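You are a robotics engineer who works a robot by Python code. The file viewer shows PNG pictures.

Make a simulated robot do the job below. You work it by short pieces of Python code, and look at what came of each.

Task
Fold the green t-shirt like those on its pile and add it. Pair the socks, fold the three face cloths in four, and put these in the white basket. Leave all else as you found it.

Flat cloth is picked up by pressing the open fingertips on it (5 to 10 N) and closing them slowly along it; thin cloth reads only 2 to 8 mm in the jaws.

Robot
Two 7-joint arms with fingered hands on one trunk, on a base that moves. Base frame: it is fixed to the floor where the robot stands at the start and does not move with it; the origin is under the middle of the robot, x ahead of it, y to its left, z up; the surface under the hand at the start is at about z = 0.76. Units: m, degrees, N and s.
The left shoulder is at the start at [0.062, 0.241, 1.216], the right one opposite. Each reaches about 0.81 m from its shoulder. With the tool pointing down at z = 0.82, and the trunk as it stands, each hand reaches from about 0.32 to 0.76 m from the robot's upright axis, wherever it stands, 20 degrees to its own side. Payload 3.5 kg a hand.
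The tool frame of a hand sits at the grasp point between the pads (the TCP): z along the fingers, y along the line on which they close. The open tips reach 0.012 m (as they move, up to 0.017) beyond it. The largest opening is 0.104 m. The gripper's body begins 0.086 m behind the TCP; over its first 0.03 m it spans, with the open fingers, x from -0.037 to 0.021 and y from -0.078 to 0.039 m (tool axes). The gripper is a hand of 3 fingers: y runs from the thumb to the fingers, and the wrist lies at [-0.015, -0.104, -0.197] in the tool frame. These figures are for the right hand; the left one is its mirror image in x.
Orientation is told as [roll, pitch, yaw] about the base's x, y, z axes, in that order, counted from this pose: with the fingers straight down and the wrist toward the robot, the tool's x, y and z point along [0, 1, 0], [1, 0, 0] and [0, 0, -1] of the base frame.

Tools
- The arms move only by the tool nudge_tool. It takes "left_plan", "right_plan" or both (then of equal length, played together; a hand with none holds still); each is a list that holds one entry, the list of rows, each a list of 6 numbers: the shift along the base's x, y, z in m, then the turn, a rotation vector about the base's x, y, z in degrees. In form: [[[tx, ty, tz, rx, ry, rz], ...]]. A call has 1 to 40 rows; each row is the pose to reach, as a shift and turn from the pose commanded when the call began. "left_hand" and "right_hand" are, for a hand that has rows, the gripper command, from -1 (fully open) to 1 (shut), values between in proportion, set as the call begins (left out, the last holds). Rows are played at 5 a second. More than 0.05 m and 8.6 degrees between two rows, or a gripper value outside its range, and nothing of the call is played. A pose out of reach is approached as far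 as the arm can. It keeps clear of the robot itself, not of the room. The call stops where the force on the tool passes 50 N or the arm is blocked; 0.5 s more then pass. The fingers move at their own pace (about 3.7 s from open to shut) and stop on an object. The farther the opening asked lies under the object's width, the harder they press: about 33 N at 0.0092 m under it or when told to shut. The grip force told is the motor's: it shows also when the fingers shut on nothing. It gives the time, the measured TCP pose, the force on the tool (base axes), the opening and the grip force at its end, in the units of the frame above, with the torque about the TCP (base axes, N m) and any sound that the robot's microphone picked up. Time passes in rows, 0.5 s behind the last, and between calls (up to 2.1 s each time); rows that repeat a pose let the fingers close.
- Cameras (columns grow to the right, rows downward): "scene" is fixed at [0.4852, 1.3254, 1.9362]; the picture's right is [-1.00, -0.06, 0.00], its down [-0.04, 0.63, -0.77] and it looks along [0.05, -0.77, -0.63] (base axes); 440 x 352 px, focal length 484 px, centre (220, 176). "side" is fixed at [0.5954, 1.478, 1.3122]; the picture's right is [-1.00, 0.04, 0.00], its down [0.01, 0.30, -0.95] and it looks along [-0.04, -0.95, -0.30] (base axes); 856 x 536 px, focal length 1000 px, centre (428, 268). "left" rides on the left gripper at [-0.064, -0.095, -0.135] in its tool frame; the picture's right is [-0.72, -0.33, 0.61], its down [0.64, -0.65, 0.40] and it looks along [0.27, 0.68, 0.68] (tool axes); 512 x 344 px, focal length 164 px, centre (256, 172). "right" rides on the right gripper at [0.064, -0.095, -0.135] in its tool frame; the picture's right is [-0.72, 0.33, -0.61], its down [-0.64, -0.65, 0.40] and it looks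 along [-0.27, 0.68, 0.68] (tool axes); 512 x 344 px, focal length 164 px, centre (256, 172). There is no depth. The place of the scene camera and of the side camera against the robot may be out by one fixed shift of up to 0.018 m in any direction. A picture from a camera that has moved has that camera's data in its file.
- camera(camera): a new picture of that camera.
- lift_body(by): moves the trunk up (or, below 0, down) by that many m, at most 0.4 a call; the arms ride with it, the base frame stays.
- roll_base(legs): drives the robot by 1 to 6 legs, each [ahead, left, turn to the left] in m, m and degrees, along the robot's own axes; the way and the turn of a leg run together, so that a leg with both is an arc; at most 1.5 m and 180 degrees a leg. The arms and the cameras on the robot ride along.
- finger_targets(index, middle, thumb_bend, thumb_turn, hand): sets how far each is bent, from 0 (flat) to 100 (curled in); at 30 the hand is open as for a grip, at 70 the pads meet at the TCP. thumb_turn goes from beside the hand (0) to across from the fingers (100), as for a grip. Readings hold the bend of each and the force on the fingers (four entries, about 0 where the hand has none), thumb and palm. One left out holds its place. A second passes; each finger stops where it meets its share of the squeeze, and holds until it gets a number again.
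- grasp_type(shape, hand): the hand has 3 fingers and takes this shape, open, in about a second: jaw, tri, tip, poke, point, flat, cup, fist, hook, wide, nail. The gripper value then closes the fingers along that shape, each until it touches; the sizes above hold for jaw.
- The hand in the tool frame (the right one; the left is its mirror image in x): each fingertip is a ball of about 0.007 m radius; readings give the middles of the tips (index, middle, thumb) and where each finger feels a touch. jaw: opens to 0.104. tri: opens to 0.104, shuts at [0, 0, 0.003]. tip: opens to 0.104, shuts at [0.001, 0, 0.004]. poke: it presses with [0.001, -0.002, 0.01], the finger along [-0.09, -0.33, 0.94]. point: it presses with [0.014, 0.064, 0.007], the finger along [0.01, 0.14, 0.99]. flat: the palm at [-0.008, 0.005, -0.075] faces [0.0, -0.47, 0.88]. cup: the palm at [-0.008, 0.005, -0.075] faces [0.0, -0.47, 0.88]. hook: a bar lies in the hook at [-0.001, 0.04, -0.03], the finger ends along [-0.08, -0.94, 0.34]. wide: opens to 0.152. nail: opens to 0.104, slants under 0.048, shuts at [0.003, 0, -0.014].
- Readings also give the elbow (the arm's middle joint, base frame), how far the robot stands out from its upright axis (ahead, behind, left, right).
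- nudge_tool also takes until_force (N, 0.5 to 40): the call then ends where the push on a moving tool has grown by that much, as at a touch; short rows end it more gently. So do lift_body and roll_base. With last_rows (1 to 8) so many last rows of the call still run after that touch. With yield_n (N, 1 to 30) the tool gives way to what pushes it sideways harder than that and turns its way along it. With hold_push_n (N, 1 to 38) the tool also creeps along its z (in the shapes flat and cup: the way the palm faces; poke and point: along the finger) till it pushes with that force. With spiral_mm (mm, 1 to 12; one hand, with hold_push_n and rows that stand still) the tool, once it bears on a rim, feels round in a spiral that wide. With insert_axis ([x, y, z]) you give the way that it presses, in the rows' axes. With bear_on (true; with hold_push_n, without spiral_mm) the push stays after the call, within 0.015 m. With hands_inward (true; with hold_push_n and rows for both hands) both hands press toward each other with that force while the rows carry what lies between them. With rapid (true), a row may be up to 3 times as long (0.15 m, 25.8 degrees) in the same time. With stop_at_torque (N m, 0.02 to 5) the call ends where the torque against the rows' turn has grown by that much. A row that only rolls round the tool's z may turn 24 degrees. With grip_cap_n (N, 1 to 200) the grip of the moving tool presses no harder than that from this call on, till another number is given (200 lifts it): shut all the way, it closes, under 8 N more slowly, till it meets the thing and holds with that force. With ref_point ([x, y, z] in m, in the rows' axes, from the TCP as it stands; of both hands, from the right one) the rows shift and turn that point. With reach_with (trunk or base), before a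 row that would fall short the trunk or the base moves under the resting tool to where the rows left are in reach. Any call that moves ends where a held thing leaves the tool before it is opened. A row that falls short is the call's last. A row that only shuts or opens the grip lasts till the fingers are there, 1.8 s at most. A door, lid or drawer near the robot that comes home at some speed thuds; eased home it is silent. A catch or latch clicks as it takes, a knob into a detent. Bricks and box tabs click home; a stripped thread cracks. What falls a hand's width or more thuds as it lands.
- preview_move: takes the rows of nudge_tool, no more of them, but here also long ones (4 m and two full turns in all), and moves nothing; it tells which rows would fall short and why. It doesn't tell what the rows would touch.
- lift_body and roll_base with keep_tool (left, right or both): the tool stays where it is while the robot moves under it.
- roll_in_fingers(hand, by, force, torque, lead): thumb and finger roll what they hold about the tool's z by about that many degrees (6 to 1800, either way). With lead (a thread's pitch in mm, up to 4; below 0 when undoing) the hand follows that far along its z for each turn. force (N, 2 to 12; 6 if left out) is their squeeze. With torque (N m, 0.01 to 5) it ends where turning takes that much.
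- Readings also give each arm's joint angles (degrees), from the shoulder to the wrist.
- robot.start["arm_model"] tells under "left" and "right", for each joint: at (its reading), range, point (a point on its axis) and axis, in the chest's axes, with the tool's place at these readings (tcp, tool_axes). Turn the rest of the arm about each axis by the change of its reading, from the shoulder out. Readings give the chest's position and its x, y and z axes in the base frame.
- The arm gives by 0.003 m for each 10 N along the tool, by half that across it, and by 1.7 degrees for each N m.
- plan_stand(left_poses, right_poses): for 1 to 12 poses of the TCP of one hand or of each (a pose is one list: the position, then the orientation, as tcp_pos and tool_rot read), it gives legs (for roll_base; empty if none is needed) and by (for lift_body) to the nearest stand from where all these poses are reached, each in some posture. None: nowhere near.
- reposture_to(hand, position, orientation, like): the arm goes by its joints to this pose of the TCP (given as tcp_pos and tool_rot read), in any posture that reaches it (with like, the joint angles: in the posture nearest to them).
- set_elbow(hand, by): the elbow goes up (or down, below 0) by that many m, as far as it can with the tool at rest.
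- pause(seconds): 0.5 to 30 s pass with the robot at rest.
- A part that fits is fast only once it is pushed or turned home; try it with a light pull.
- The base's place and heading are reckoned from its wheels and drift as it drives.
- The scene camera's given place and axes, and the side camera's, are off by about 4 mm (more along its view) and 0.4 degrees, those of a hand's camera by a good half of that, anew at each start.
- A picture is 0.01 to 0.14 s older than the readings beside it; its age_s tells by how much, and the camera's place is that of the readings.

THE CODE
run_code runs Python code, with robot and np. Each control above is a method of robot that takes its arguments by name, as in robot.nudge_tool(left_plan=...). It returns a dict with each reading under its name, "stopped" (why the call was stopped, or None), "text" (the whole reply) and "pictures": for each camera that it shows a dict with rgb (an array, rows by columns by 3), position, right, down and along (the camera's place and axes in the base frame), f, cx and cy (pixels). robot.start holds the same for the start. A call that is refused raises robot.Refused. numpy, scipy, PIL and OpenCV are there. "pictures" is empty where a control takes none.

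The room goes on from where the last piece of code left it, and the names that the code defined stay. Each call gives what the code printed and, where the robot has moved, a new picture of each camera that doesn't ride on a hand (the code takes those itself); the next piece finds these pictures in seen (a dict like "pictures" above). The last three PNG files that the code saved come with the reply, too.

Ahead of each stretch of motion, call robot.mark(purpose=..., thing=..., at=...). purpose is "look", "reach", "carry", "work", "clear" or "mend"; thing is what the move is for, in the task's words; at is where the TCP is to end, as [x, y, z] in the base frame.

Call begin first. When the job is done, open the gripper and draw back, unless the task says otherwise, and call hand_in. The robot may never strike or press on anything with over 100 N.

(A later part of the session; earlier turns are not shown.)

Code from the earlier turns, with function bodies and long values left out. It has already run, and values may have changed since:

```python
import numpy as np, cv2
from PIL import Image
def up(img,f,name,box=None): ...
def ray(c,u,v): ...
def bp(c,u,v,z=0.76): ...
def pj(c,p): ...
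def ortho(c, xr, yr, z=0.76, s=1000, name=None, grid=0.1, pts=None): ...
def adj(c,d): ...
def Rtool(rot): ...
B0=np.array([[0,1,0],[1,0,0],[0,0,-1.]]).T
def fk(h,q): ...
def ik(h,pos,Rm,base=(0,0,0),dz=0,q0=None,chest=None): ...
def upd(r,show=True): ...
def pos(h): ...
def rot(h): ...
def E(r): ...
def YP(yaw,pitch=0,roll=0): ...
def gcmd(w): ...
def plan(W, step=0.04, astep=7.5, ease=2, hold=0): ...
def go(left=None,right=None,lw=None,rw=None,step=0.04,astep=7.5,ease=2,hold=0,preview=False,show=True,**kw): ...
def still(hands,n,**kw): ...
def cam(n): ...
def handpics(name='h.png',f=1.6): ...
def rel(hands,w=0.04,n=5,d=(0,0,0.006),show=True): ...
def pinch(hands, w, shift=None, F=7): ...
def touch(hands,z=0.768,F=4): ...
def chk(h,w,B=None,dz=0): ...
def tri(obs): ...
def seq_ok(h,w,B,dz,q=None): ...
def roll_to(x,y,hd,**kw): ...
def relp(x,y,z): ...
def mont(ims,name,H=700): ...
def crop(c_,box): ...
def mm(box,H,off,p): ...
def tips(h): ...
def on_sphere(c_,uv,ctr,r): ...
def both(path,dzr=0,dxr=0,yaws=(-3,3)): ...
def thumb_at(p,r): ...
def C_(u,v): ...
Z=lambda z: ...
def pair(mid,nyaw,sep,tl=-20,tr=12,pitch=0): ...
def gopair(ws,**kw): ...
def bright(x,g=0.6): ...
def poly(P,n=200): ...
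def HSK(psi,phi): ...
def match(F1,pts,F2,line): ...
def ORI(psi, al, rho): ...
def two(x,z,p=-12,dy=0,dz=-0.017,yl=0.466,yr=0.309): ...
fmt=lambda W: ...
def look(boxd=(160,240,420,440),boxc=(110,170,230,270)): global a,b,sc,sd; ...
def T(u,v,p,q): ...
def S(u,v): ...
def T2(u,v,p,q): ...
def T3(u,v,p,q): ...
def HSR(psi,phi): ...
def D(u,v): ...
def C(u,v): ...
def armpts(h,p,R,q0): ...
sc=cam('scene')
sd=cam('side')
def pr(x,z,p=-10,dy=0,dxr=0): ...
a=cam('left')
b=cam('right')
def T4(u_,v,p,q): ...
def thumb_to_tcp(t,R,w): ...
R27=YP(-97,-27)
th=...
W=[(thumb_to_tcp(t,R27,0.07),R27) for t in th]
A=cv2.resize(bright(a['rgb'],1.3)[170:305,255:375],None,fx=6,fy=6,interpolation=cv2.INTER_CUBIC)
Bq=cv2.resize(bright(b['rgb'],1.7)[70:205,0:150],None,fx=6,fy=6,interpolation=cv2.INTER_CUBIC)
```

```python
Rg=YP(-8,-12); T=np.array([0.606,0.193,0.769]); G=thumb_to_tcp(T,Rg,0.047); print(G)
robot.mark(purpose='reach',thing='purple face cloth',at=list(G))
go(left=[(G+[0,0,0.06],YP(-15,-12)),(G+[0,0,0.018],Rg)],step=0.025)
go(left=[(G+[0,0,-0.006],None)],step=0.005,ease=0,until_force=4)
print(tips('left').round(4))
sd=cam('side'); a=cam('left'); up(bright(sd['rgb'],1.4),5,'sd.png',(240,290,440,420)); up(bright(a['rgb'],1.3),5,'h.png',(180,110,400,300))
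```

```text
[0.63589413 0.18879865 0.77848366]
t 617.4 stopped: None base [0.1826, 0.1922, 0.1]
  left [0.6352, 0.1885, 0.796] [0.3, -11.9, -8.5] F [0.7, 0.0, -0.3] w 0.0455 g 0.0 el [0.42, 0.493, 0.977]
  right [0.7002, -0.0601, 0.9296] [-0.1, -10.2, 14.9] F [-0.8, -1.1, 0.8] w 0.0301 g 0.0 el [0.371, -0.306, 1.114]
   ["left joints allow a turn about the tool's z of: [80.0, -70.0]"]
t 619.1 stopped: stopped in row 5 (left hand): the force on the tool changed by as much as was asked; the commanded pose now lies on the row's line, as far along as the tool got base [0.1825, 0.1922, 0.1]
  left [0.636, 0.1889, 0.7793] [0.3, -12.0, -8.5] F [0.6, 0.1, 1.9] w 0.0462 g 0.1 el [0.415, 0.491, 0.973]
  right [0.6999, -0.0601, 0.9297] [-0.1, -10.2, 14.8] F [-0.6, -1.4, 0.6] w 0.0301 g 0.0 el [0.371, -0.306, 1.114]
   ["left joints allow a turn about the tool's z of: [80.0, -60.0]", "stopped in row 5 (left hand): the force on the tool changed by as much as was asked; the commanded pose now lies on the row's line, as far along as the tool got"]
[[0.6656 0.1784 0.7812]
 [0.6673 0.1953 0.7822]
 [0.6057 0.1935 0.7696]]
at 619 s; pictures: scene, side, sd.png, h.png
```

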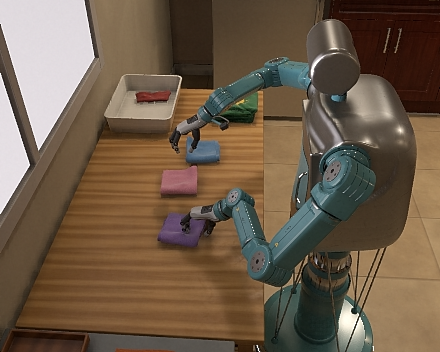

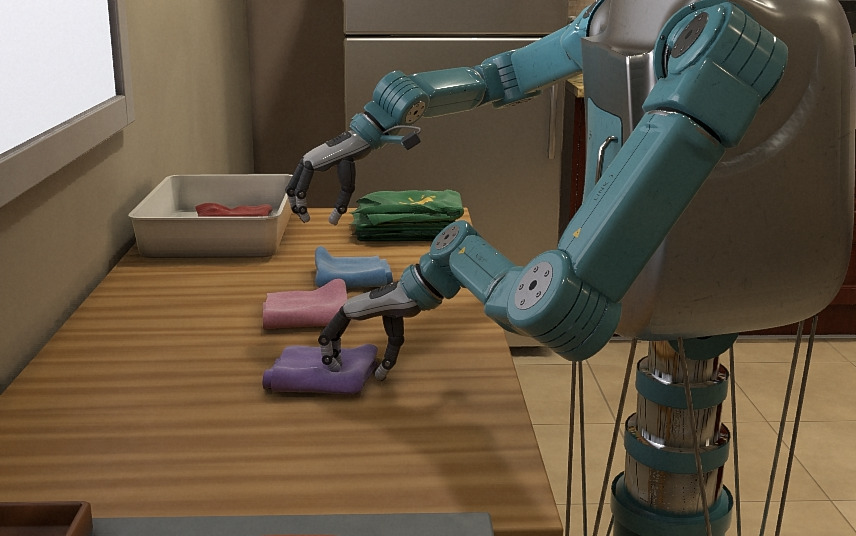

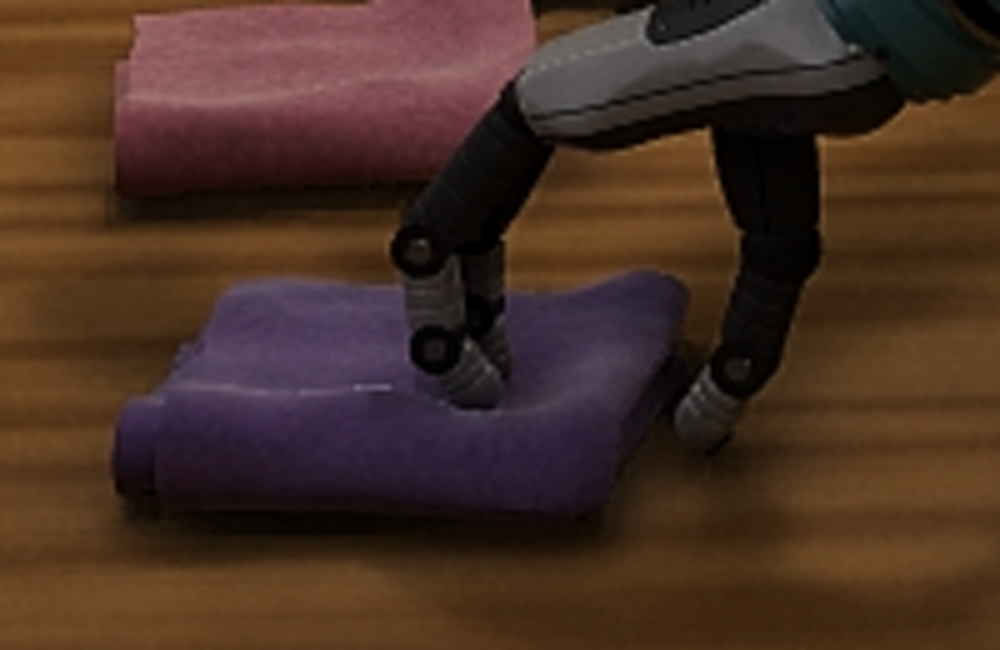

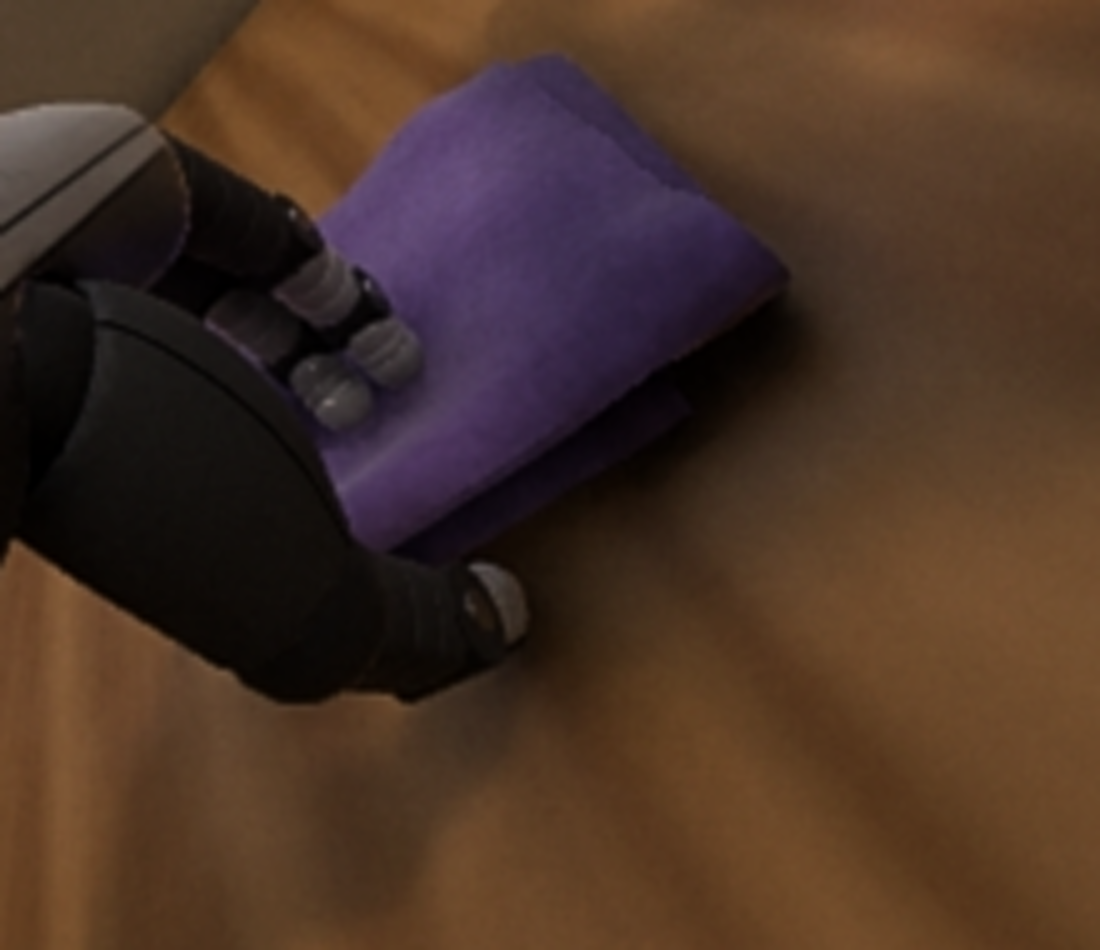

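```python
hd=np.array([np.cos(np.radians(-8)),np.sin(np.radians(-8)),0])
pinch(['left'],0.047,{'left':tuple(hd*0.016)},F=5)
print(tips('left').round(4))
sd=cam('side'); a=cam('left'); A=cv2.resize(bright(a['rgb'],1.4)[120:290,190:380],None,fx=4,fy=4,interpolation=cv2.INTER_CUBIC); Bq=cv2.resize(bright(sd['rgb'],1.5)[290:426,240:420],None,fx=5,fy=5,interpolation=cv2.INTER_CUBIC)
Image.fromarray(np.concatenate([A,Bq],1)).save('g.png')
p=pos('left')
robot.mark(purpose='carry',thing='purple face cloth',at=[0.87,-0.50,0.80])
go(left=[(p+[0.003,0,0.02],None),(p+[0.012,0,0.05],YP(-8,-18))],step=0.01)
sd=cam('side'); a=cam('left'); up(bright(sd['rgb'],1.5),5,'sd.png',(240,270,440,420)); up(bright(a['rgb'],1.4),5,'h.png',(180,110,400,300))
```

```text
t 624.0 stopped: None base [0.1825, 0.1922, 0.1]
  left [0.6522, 0.1862, 0.7814] [0.3, -12.0, -8.5] F [0.5, 1.6, 5.7] w 0.001 g 32.6 el [0.421, 0.484, 0.976]
  right [0.6998, -0.06, 0.9299] [-0.1, -10.2, 14.9] F [-0.7, -1.7, 0.5] w 0.0301 g 0.0 el [0.371, -0.306, 1.114]
   ["left joints allow a turn about the tool's z of: [70.0, -60.0]"]
[[0.6567 0.1793 0.7784]
 [0.6605 0.1949 0.7795]
 [0.6419 0.1874 0.7766]]
t 625.9 stopped: None base [0.1826, 0.1922, 0.1]
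  left [0.6639, 0.1866, 0.8285] [-0.2, -18.0, -7.6] F [-0.1, 0.2, -1.2] w 0.0 g 32.8 el [0.425, 0.491, 0.981]
  right [0.7001, -0.0602, 0.9297] [-0.1, -10.2, 14.8] F [-0.7, -1.6, 0.5] w 0.0301 g 0.0 el [0.371, -0.306, 1.114]
   ["left joints allow a turn about the tool's z of: [80.0, -70.0]"]
at 626 s; pictures: scene, side, g.png, sd.png, h.png
```

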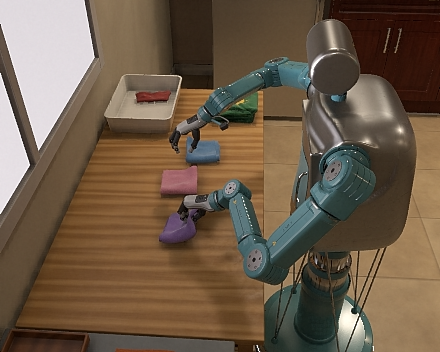

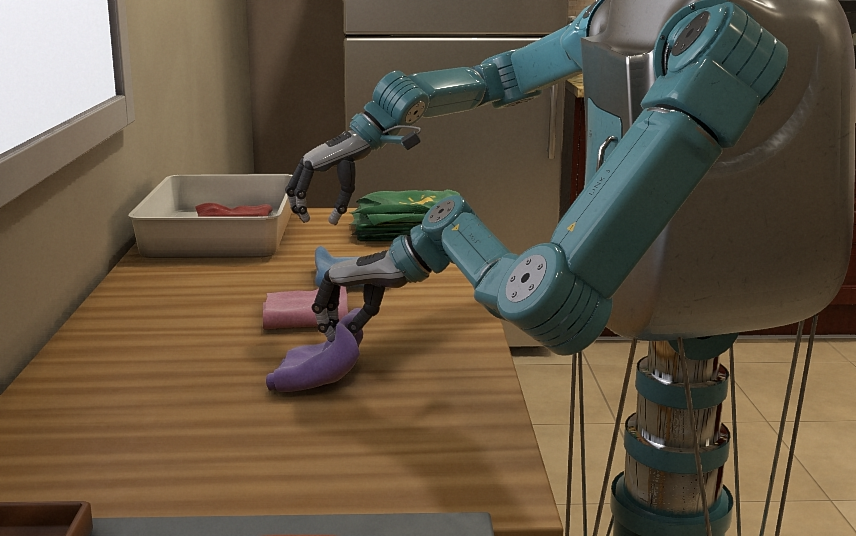

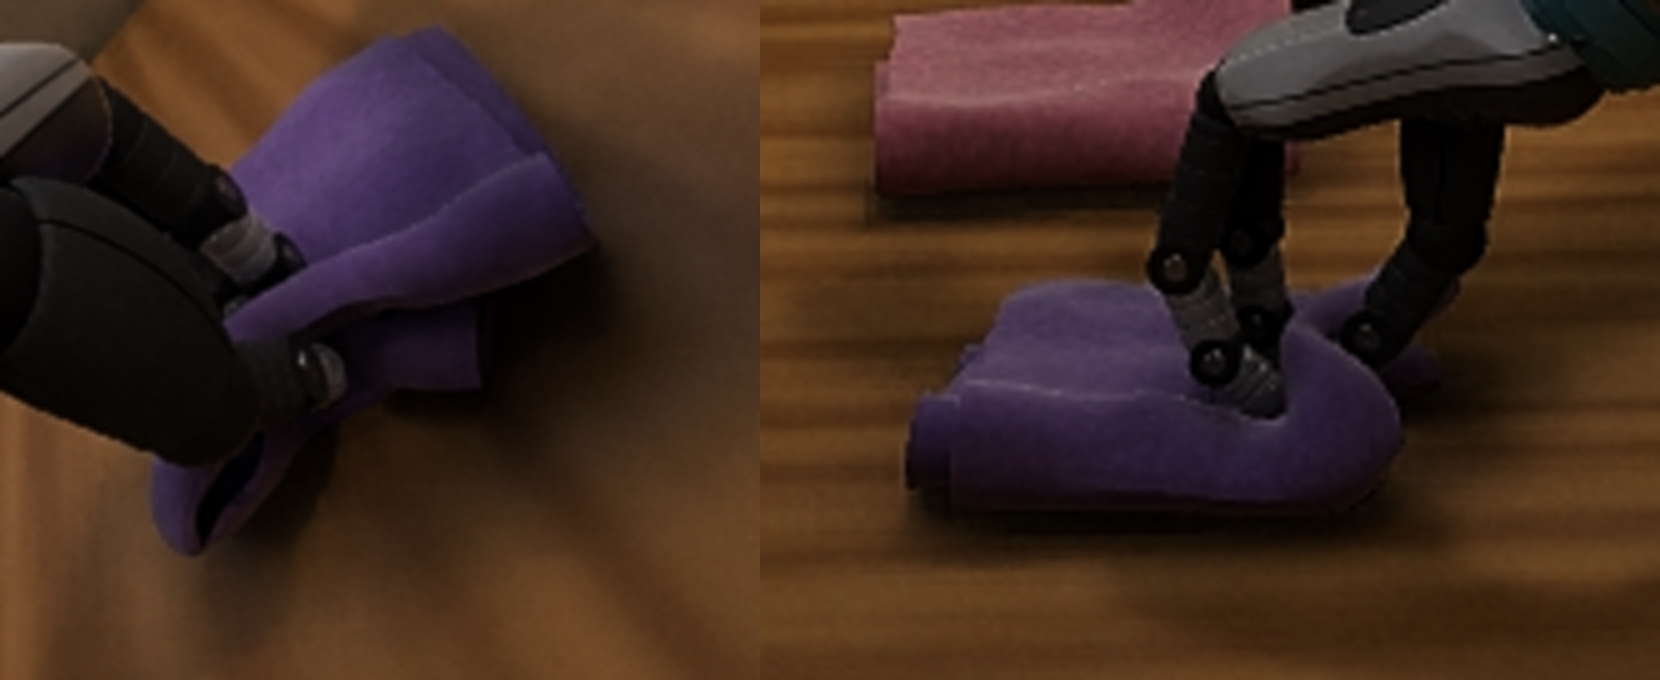

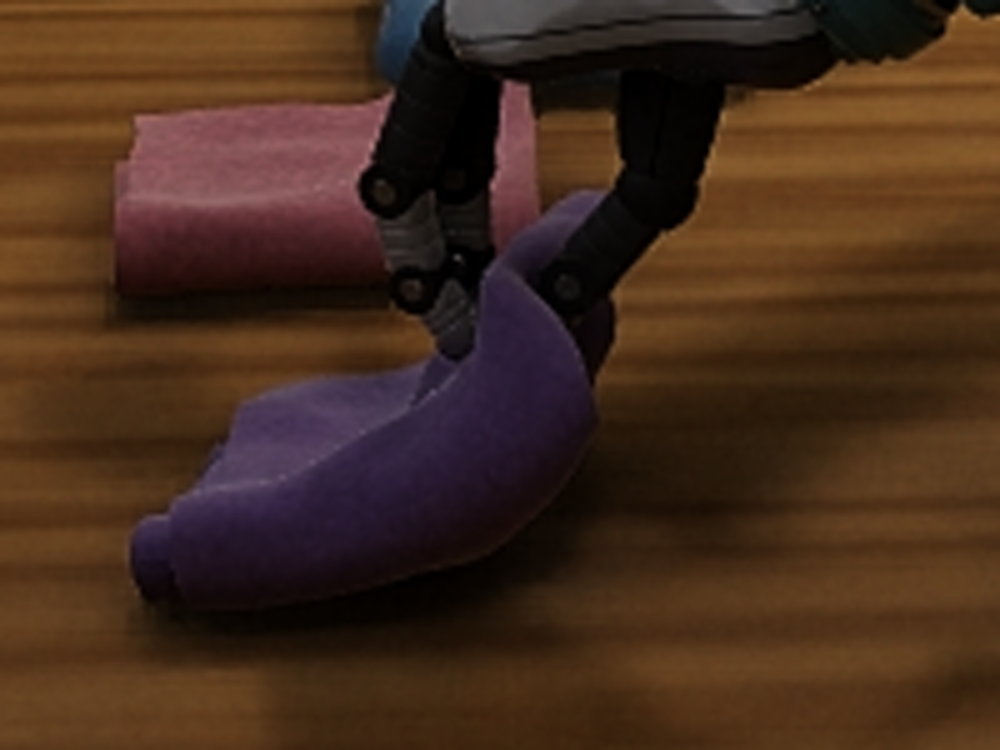

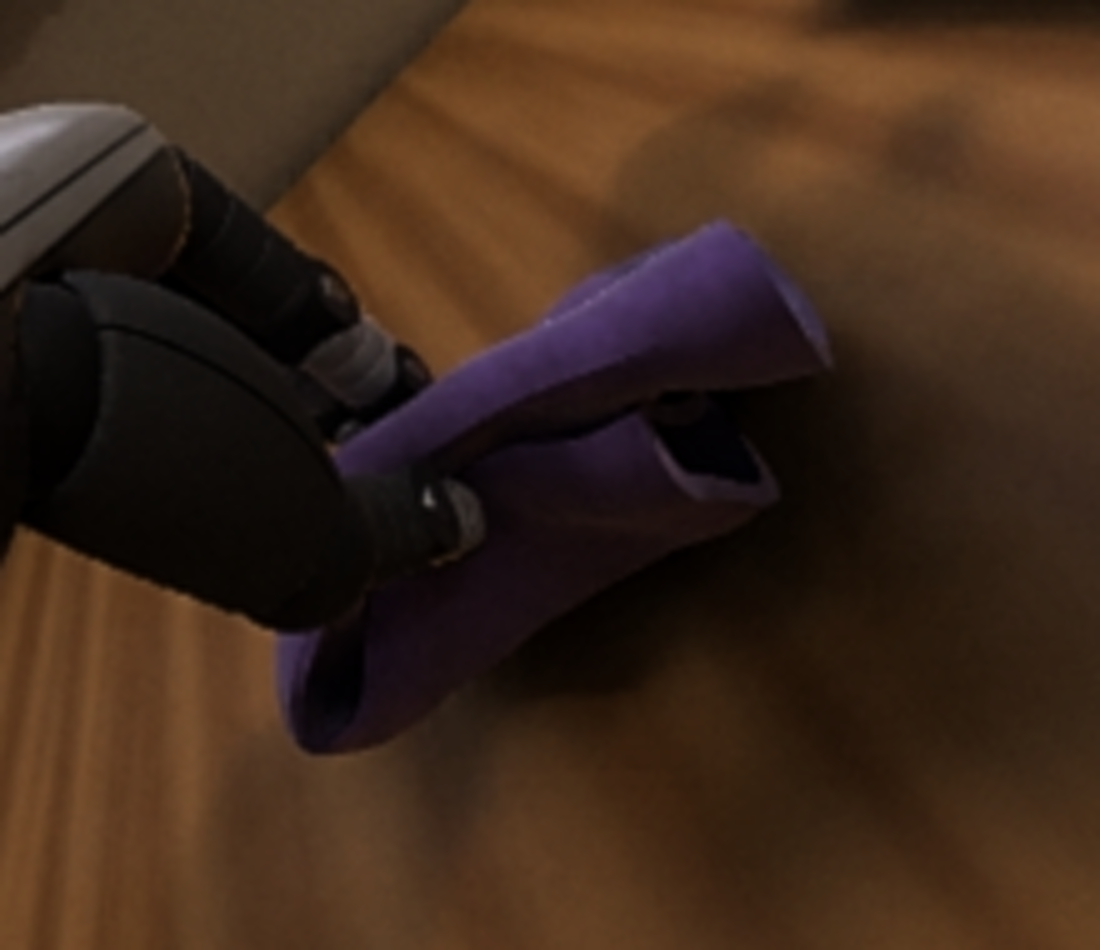

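```python
go(left=[((0.69,0.183,0.87),YP(-6,-26)),((0.72,0.18,0.93),YP(-4,-32)),((0.74,0.18,1.0),YP(-2,-35))],step=0.016)
look((200,150,440,380),(130,140,230,260))
up(bright(a['rgb'],1.4),5,'h2.png',(180,110,400,344))
```

```text
t 629.1 stopped: None base [0.1826, 0.1922, 0.1]
  left [0.74, 0.1803, 1.0006] [0.4, -34.8, -2.3] F [1.3, 0.1, -1.0] w 0.0 g 32.9 el [0.48, 0.464, 1.028]
  right [0.7001, -0.0601, 0.9296] [-0.1, -10.2, 14.9] F [-0.7, -1.7, 0.8] w 0.0301 g 0.0 el [0.371, -0.306, 1.114]
   ["left joints allow a turn about the tool's z of: [260.0, -70.0]"]
at 629 s; pictures: scene, side, sc.png, h.png, h2.png
```

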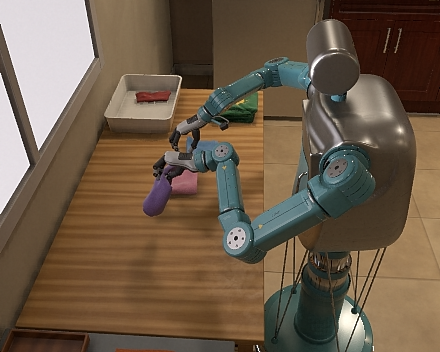

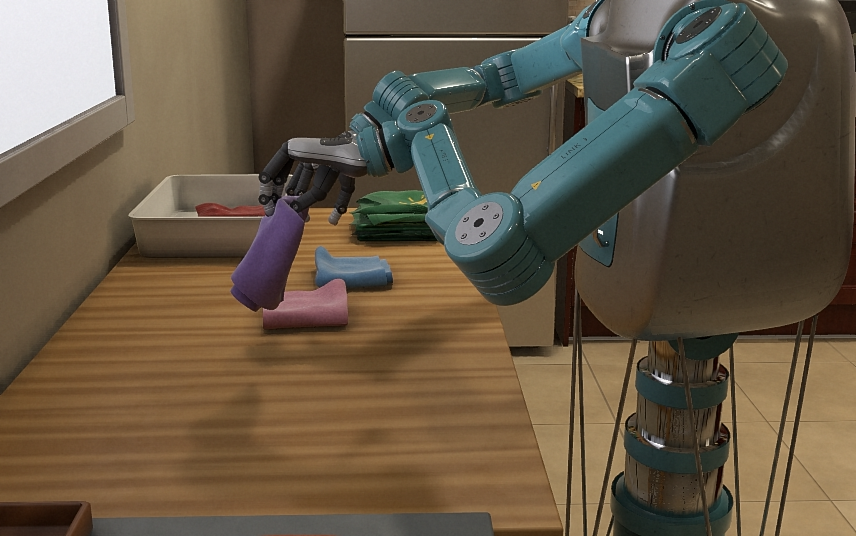

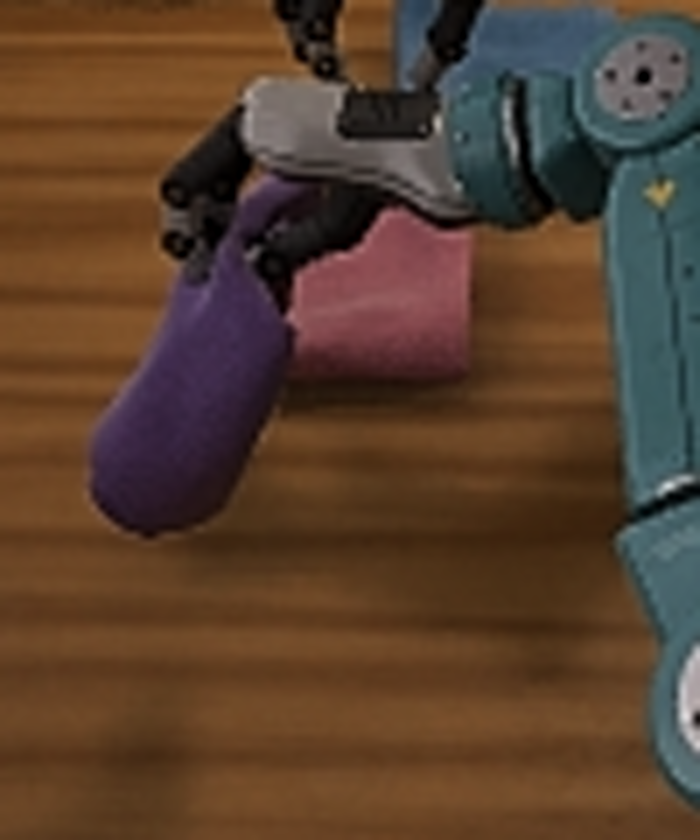

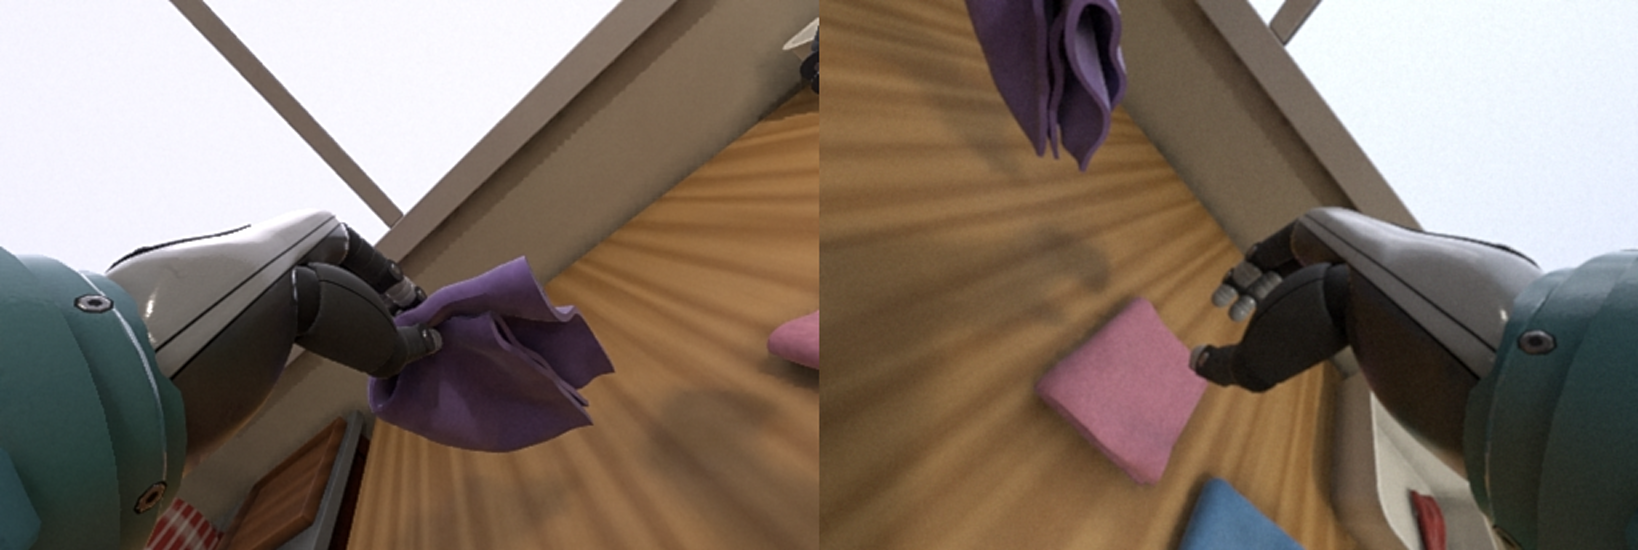

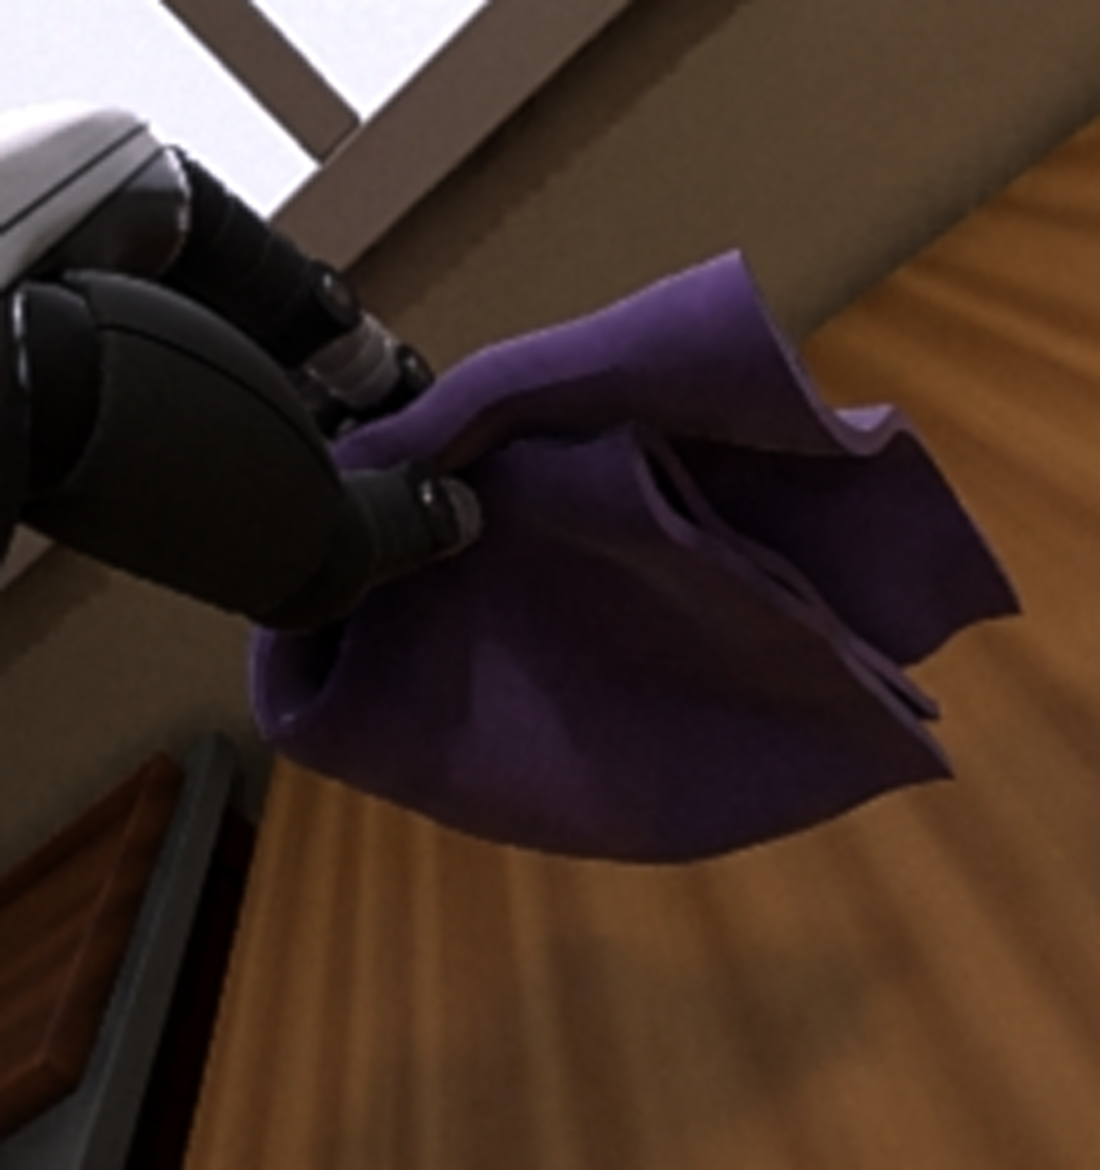

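```python
print('fridge foot',bp(sc,285,116,0.0),bp(sd,535,347,0.0))
go(left=[((0.72,0.12,1.07),YP(-2,-35))],right=[((0.66,-0.04,1.03),YP(15,-12))],step=0.022)
roll_to(0.195,-0.53,0)
look((100,100,400,300),(90,50,230,170))
```

```text
fridge foot [ 0.19248244 -1.78363169  0.        ] [ 0.06954377 -1.81557785  0.        ]
t 631.2 stopped: None base [0.1826, 0.1922, 0.1]
  left [0.72, 0.1196, 1.0698] [-0.2, -35.2, -1.9] F [1.1, 1.2, -1.0] w 0.0 g 32.8 el [0.501, 0.397, 1.057]
  right [0.66, -0.0404, 1.0298] [0.0, -11.9, 14.9] F [-1.4, -1.1, -0.1] w 0.0301 g 0.0 el [0.369, -0.318, 1.148]
   ["left joints allow a turn about the tool's z of: [200.0, -50.0]", "right joints allow a turn about the tool's z of: [110.0, -220.0]"]
t 635.3 stopped: None base [0.194, -0.534, 0.2]
  left [0.7337, -0.6054, 1.07] [-0.3, -35.3, -2.0] F [1.0, 0.9, -0.5] w 0.0 g 33.0 el [0.515, -0.328, 1.057]
  right [0.6735, -0.7652, 1.03] [0.0, -11.9, 14.9] F [-1.3, -0.8, 0.1] w 0.0301 g 0.1 el [0.383, -1.043, 1.148]
at 636 s; pictures: scene, side, sd.png, sc.png, h.png
```

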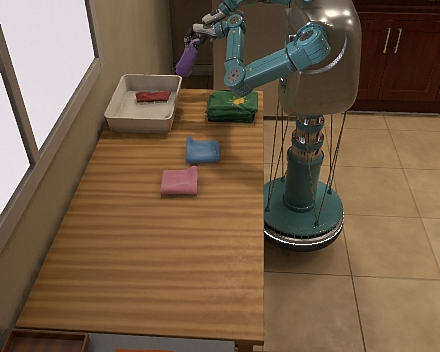

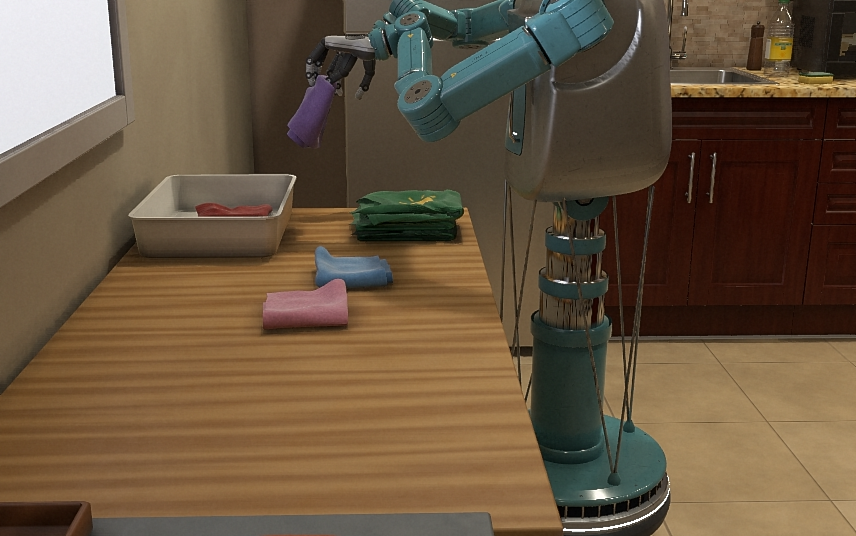

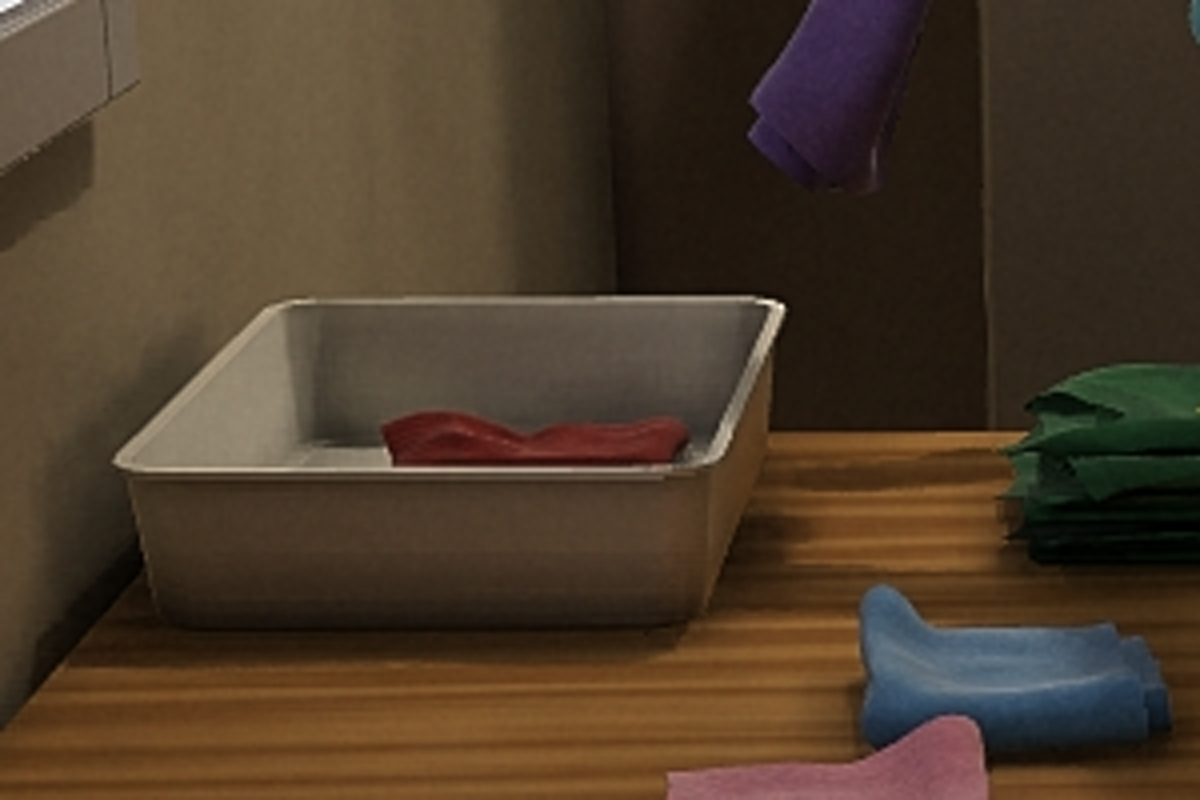

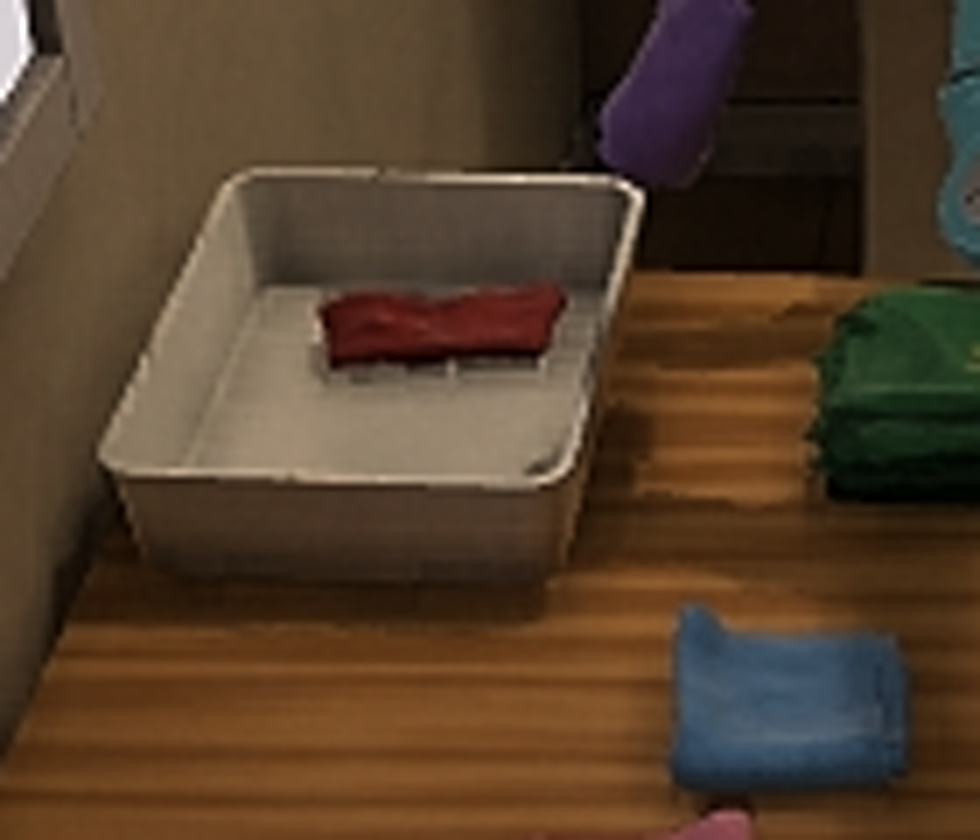

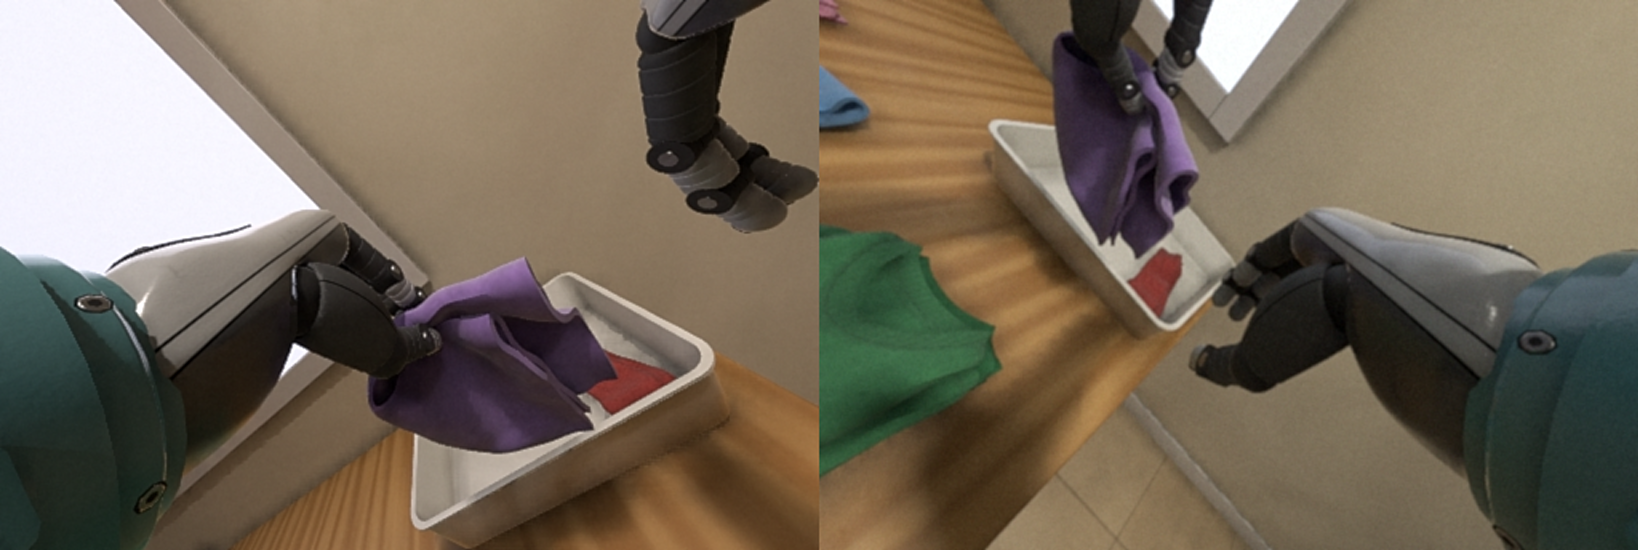

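```python
ortho(a,(0.74,1.12),(-0.82,-0.34),z=0.845,s=1600,name='o1.png',grid=0.05); ortho(b,(0.74,1.12),(-0.82,-0.34),z=0.845,s=1600,name='o2.png',grid=0.05)
P=pos('left')
for nm,ua,ub in [('c4',(593,430),(1103,246)),('c2',(618,378),(1139,259)),('upfold',(525,257),(1190,172)),('lowfold',(492,314),(1143,150))]:
    x_,e=tri([(a,np.array(ua)/1.6),(b,np.array(ub)/1.6-[512,0])]); print(nm,(x_-P).round(3),e)
w=[((0.86,-0.53,0.995),YP(0,-35)),((0.96,-0.51,0.95),YP(0,-35)),((0.965,-0.51,0.91),YP(0,-35)),((0.92,-0.51,0.858),YP(0,-26)),((0.892,-0.51,0.797),YP(0,-12))]
chk('left',w,dz=-0.08)
```

```text
c4 [-0.005 -0.039 -0.135] [np.float64(0.7), np.float64(0.4)]
c2 [-0.002 -0.074 -0.112] [np.float64(0.8), np.float64(0.5)]
upfold [-0.04  -0.074  0.007] [np.float64(1.8), np.float64(1.3)]
lowfold [-0.049 -0.047 -0.002] [np.float64(3.8), np.float64(2.7)]
left [ 0.86  -0.53   0.995] [  0. -35.   0.] [ 69.   6. -59.  86.  -6. -75.  60.] 0.0 [ 0.53 -0.29  1.01]
left [ 0.96 -0.51  0.95] [  0. -35.   0.] [ 74.  -2. -59.  49.  -6. -49.  62.] 0.0 [ 0.54 -0.33  1.03]
left [ 0.965 -0.51   0.91 ] [  0. -35.   0.] [ 73.  -4. -60.  41. -11. -42.  68.] 0.0 [ 0.53 -0.34  1.03]
left [ 0.92  -0.51   0.858] [  0. -26.   0.] [ 67.   0. -61.  53.  -3. -52.  62.] 0.0 [ 0.52 -0.32  1.  ]
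left [ 0.892 -0.51   0.797] [  0. -12.   0.] [ 66.  -3. -59.  45.   9. -53.  53.] 0.0 [ 0.52 -0.33  1.  ]
at 636 s; pictures: o1.png, o2.png
```

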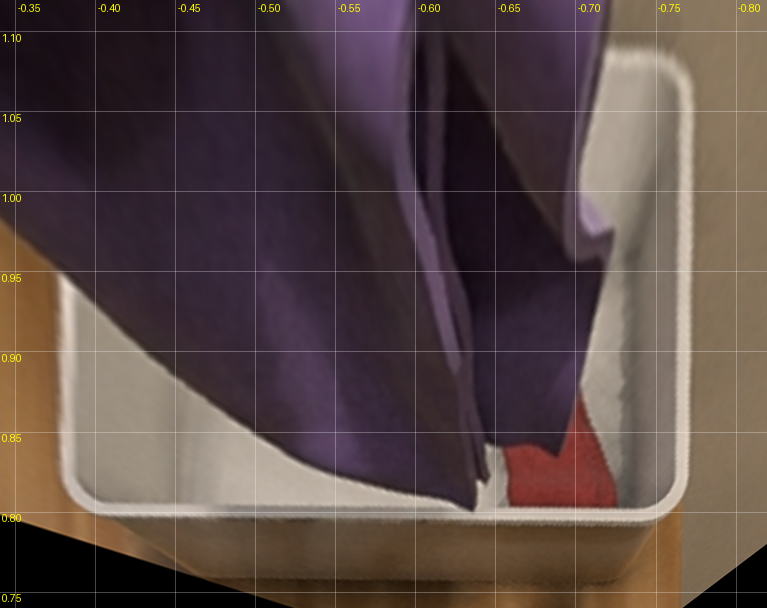

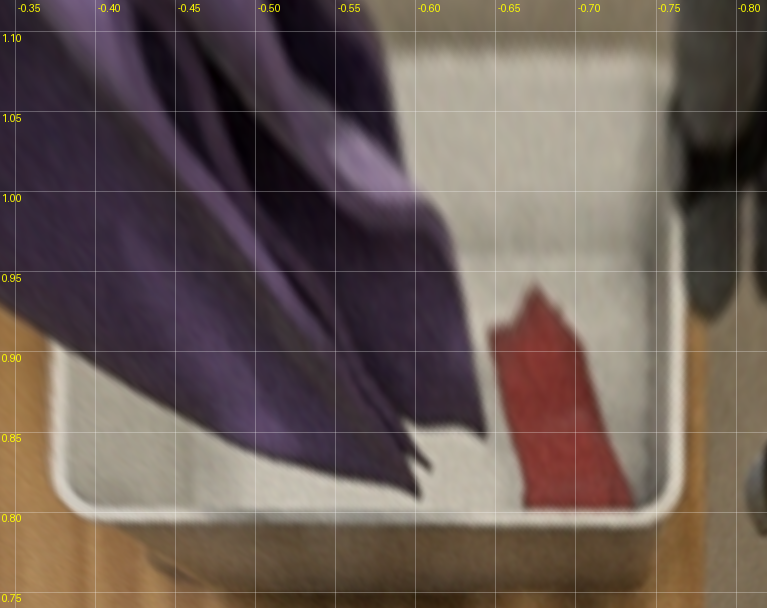

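```python
roll_to(0.21,-0.553,0)
upd(robot.lift_body(by=-0.08))
w=[((0.87,-0.53,1.0),YP(-2,-38)),((0.975,-0.50,0.985),YP(-2,-40)),((1.0,-0.497,0.93),YP(-2,-40))]
rest=[((0.99,-0.497,0.905),YP(-2,-40)),((0.96,-0.497,0.888),YP(-2,-37)),((0.925,-0.497,0.866),YP(-1,-30)),((0.897,-0.497,0.835),YP(0,-20)),((0.882,-0.497,0.80),YP(0,-10))]
chk('left',w+rest,dz=-0.08)
go(left=w+rest,preview=True,step=0.025)
```

```text
t 636.9 stopped: None base [0.2122, -0.5527, -0.0]
  left [0.7501, -0.6272, 1.0694] [-0.2, -35.3, -2.2] F [1.0, 0.5, -1.3] w 0.0 g 32.9 el [0.531, -0.348, 1.057]
  right [0.6894, -0.7867, 1.0292] [0.0, -11.8, 14.7] F [-0.7, -0.1, 0.2] w 0.0301 g 0.0 el [0.397, -1.062, 1.148]
t 638.5 stopped: None base [0.2122, -0.5528, -0.0]
  left [0.749, -0.6264, 0.9907] [-0.3, -35.2, -2.1] F [1.2, 0.6, -0.8] w 0.0 g 32.8 el [0.559, -0.347, 0.979]
  right [0.6885, -0.7864, 0.9506] [0.1, -12.1, 14.7] F [-1.0, -0.2, 0.4] w 0.0301 g 0.1 el [0.406, -1.056, 1.028]
left [ 0.87 -0.53  1.  ] [  0. -38.  -2.] [ 69.  13. -63.  93.  -4. -74.  64.] 0.0 [ 0.55 -0.27  1.01]
left [ 0.975 -0.5    0.985] [  0. -40.  -2.] [ 75.   8. -62.  63.  -4. -50.  65.] 0.0 [ 0.56 -0.29  1.04]
left [ 1.    -0.497  0.93 ] [  0. -40.  -2.] [ 74.   2. -63.  45. -12. -37.  72.] 0.0 [ 0.56 -0.33  1.03]
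left [ 0.99  -0.497  0.905] [  0. -40.  -2.] [ 70.   3. -64.  47. -16. -38.  75.] 0.0 [ 0.55 -0.32  1.01]
left [ 0.96  -0.497  0.888] [  0. -37.  -2.] [ 67.   8. -64.  59. -12. -45.  72.] 0.0 [ 0.54 -0.3   1.  ]
left [ 0.925 -0.497  0.866] [  0. -30.  -1.] [ 65.  10. -65.  68.  -4. -54.  67.] 0.0 [ 0.54 -0.28  0.99]
left [ 0.897 -0.497  0.835] [  0. -20.   0.] [ 64.  10. -65.  69.   5. -60.  62.] 0.0 [ 0.53 -0.28  0.98]
left [ 0.882 -0.497  0.8  ] [  0. -10.   0.] [ 64.   8. -64.  63.  15. -61.  56.] 0.0 [ 0.54 -0.3   0.98]
23 rows every row is in reach
left fingertips at the last pose, as now bent (base frame): [[0.888, -0.504, 0.795], [0.89, -0.491, 0.796], [0.872, -0.497, 0.794]]
at 639 s; pictures: scene, side
```

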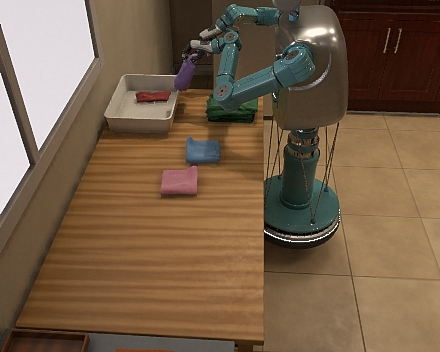

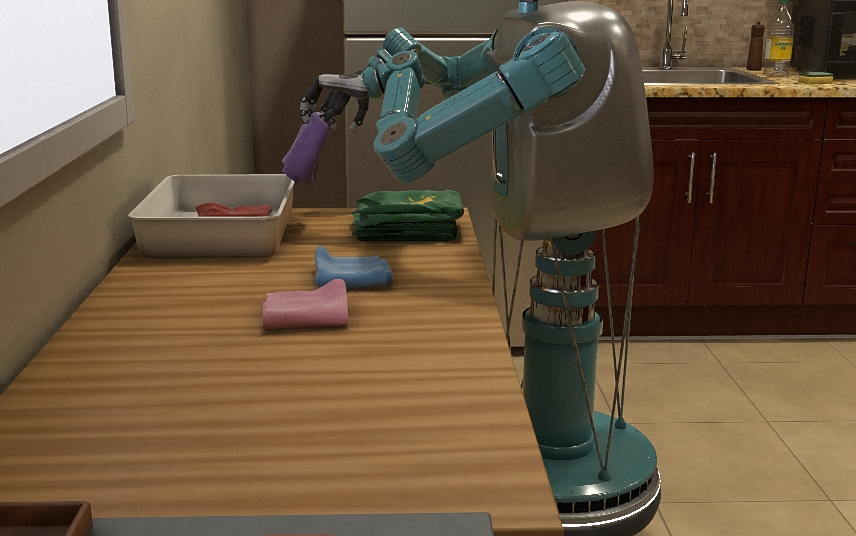

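```python
w=[((0.80,-0.59,1.015),YP(-1,-35)),((0.90,-0.54,1.01),YP(1,-35)),((0.975,-0.523,0.975),YP(3,-36)),((0.988,-0.522,0.925),YP(3,-36))]
go(left=w,right=[((0.70,-0.78,0.96),None),((0.72,-0.765,0.975),None),((0.74,-0.75,0.99),YP(25,-12)),((0.75,-0.74,0.995),YP(30,-12))],step=0.028,hold=1)
def lookb():
    global sc,sd,a,b
    sc=cam('scene'); sd=cam('side'); a,b=handpics()
    up(bright(sd['rgb'],1.3),5,'sd.png',(115,110,315,265)); up(bright(sc['rgb'],1.3),10,'sc.png',(98,50,198,140))
lookb()
```

```text
t 643.8 stopped: None base [0.2123, -0.5528, -0.0]
  left [0.9883, -0.5225, 0.9241] [-0.2, -36.1, 2.9] F [0.7, 0.3, -0.2] w 0.0 g 33.0 el [0.576, -0.333, 1.009]
  right [0.7494, -0.7397, 0.9943] [-0.2, -11.7, 30.0] F [-0.9, -1.0, 0.3] w 0.0301 g 0.0 el [0.481, -1.01, 1.025]
   ["left joints allow a turn about the tool's z of: [50.0, -40.0]", "right joints allow a turn about the tool's z of: [140.0, -190.0]"]
at 644 s; pictures: scene, side, h.png, sd.png, sc.png
```

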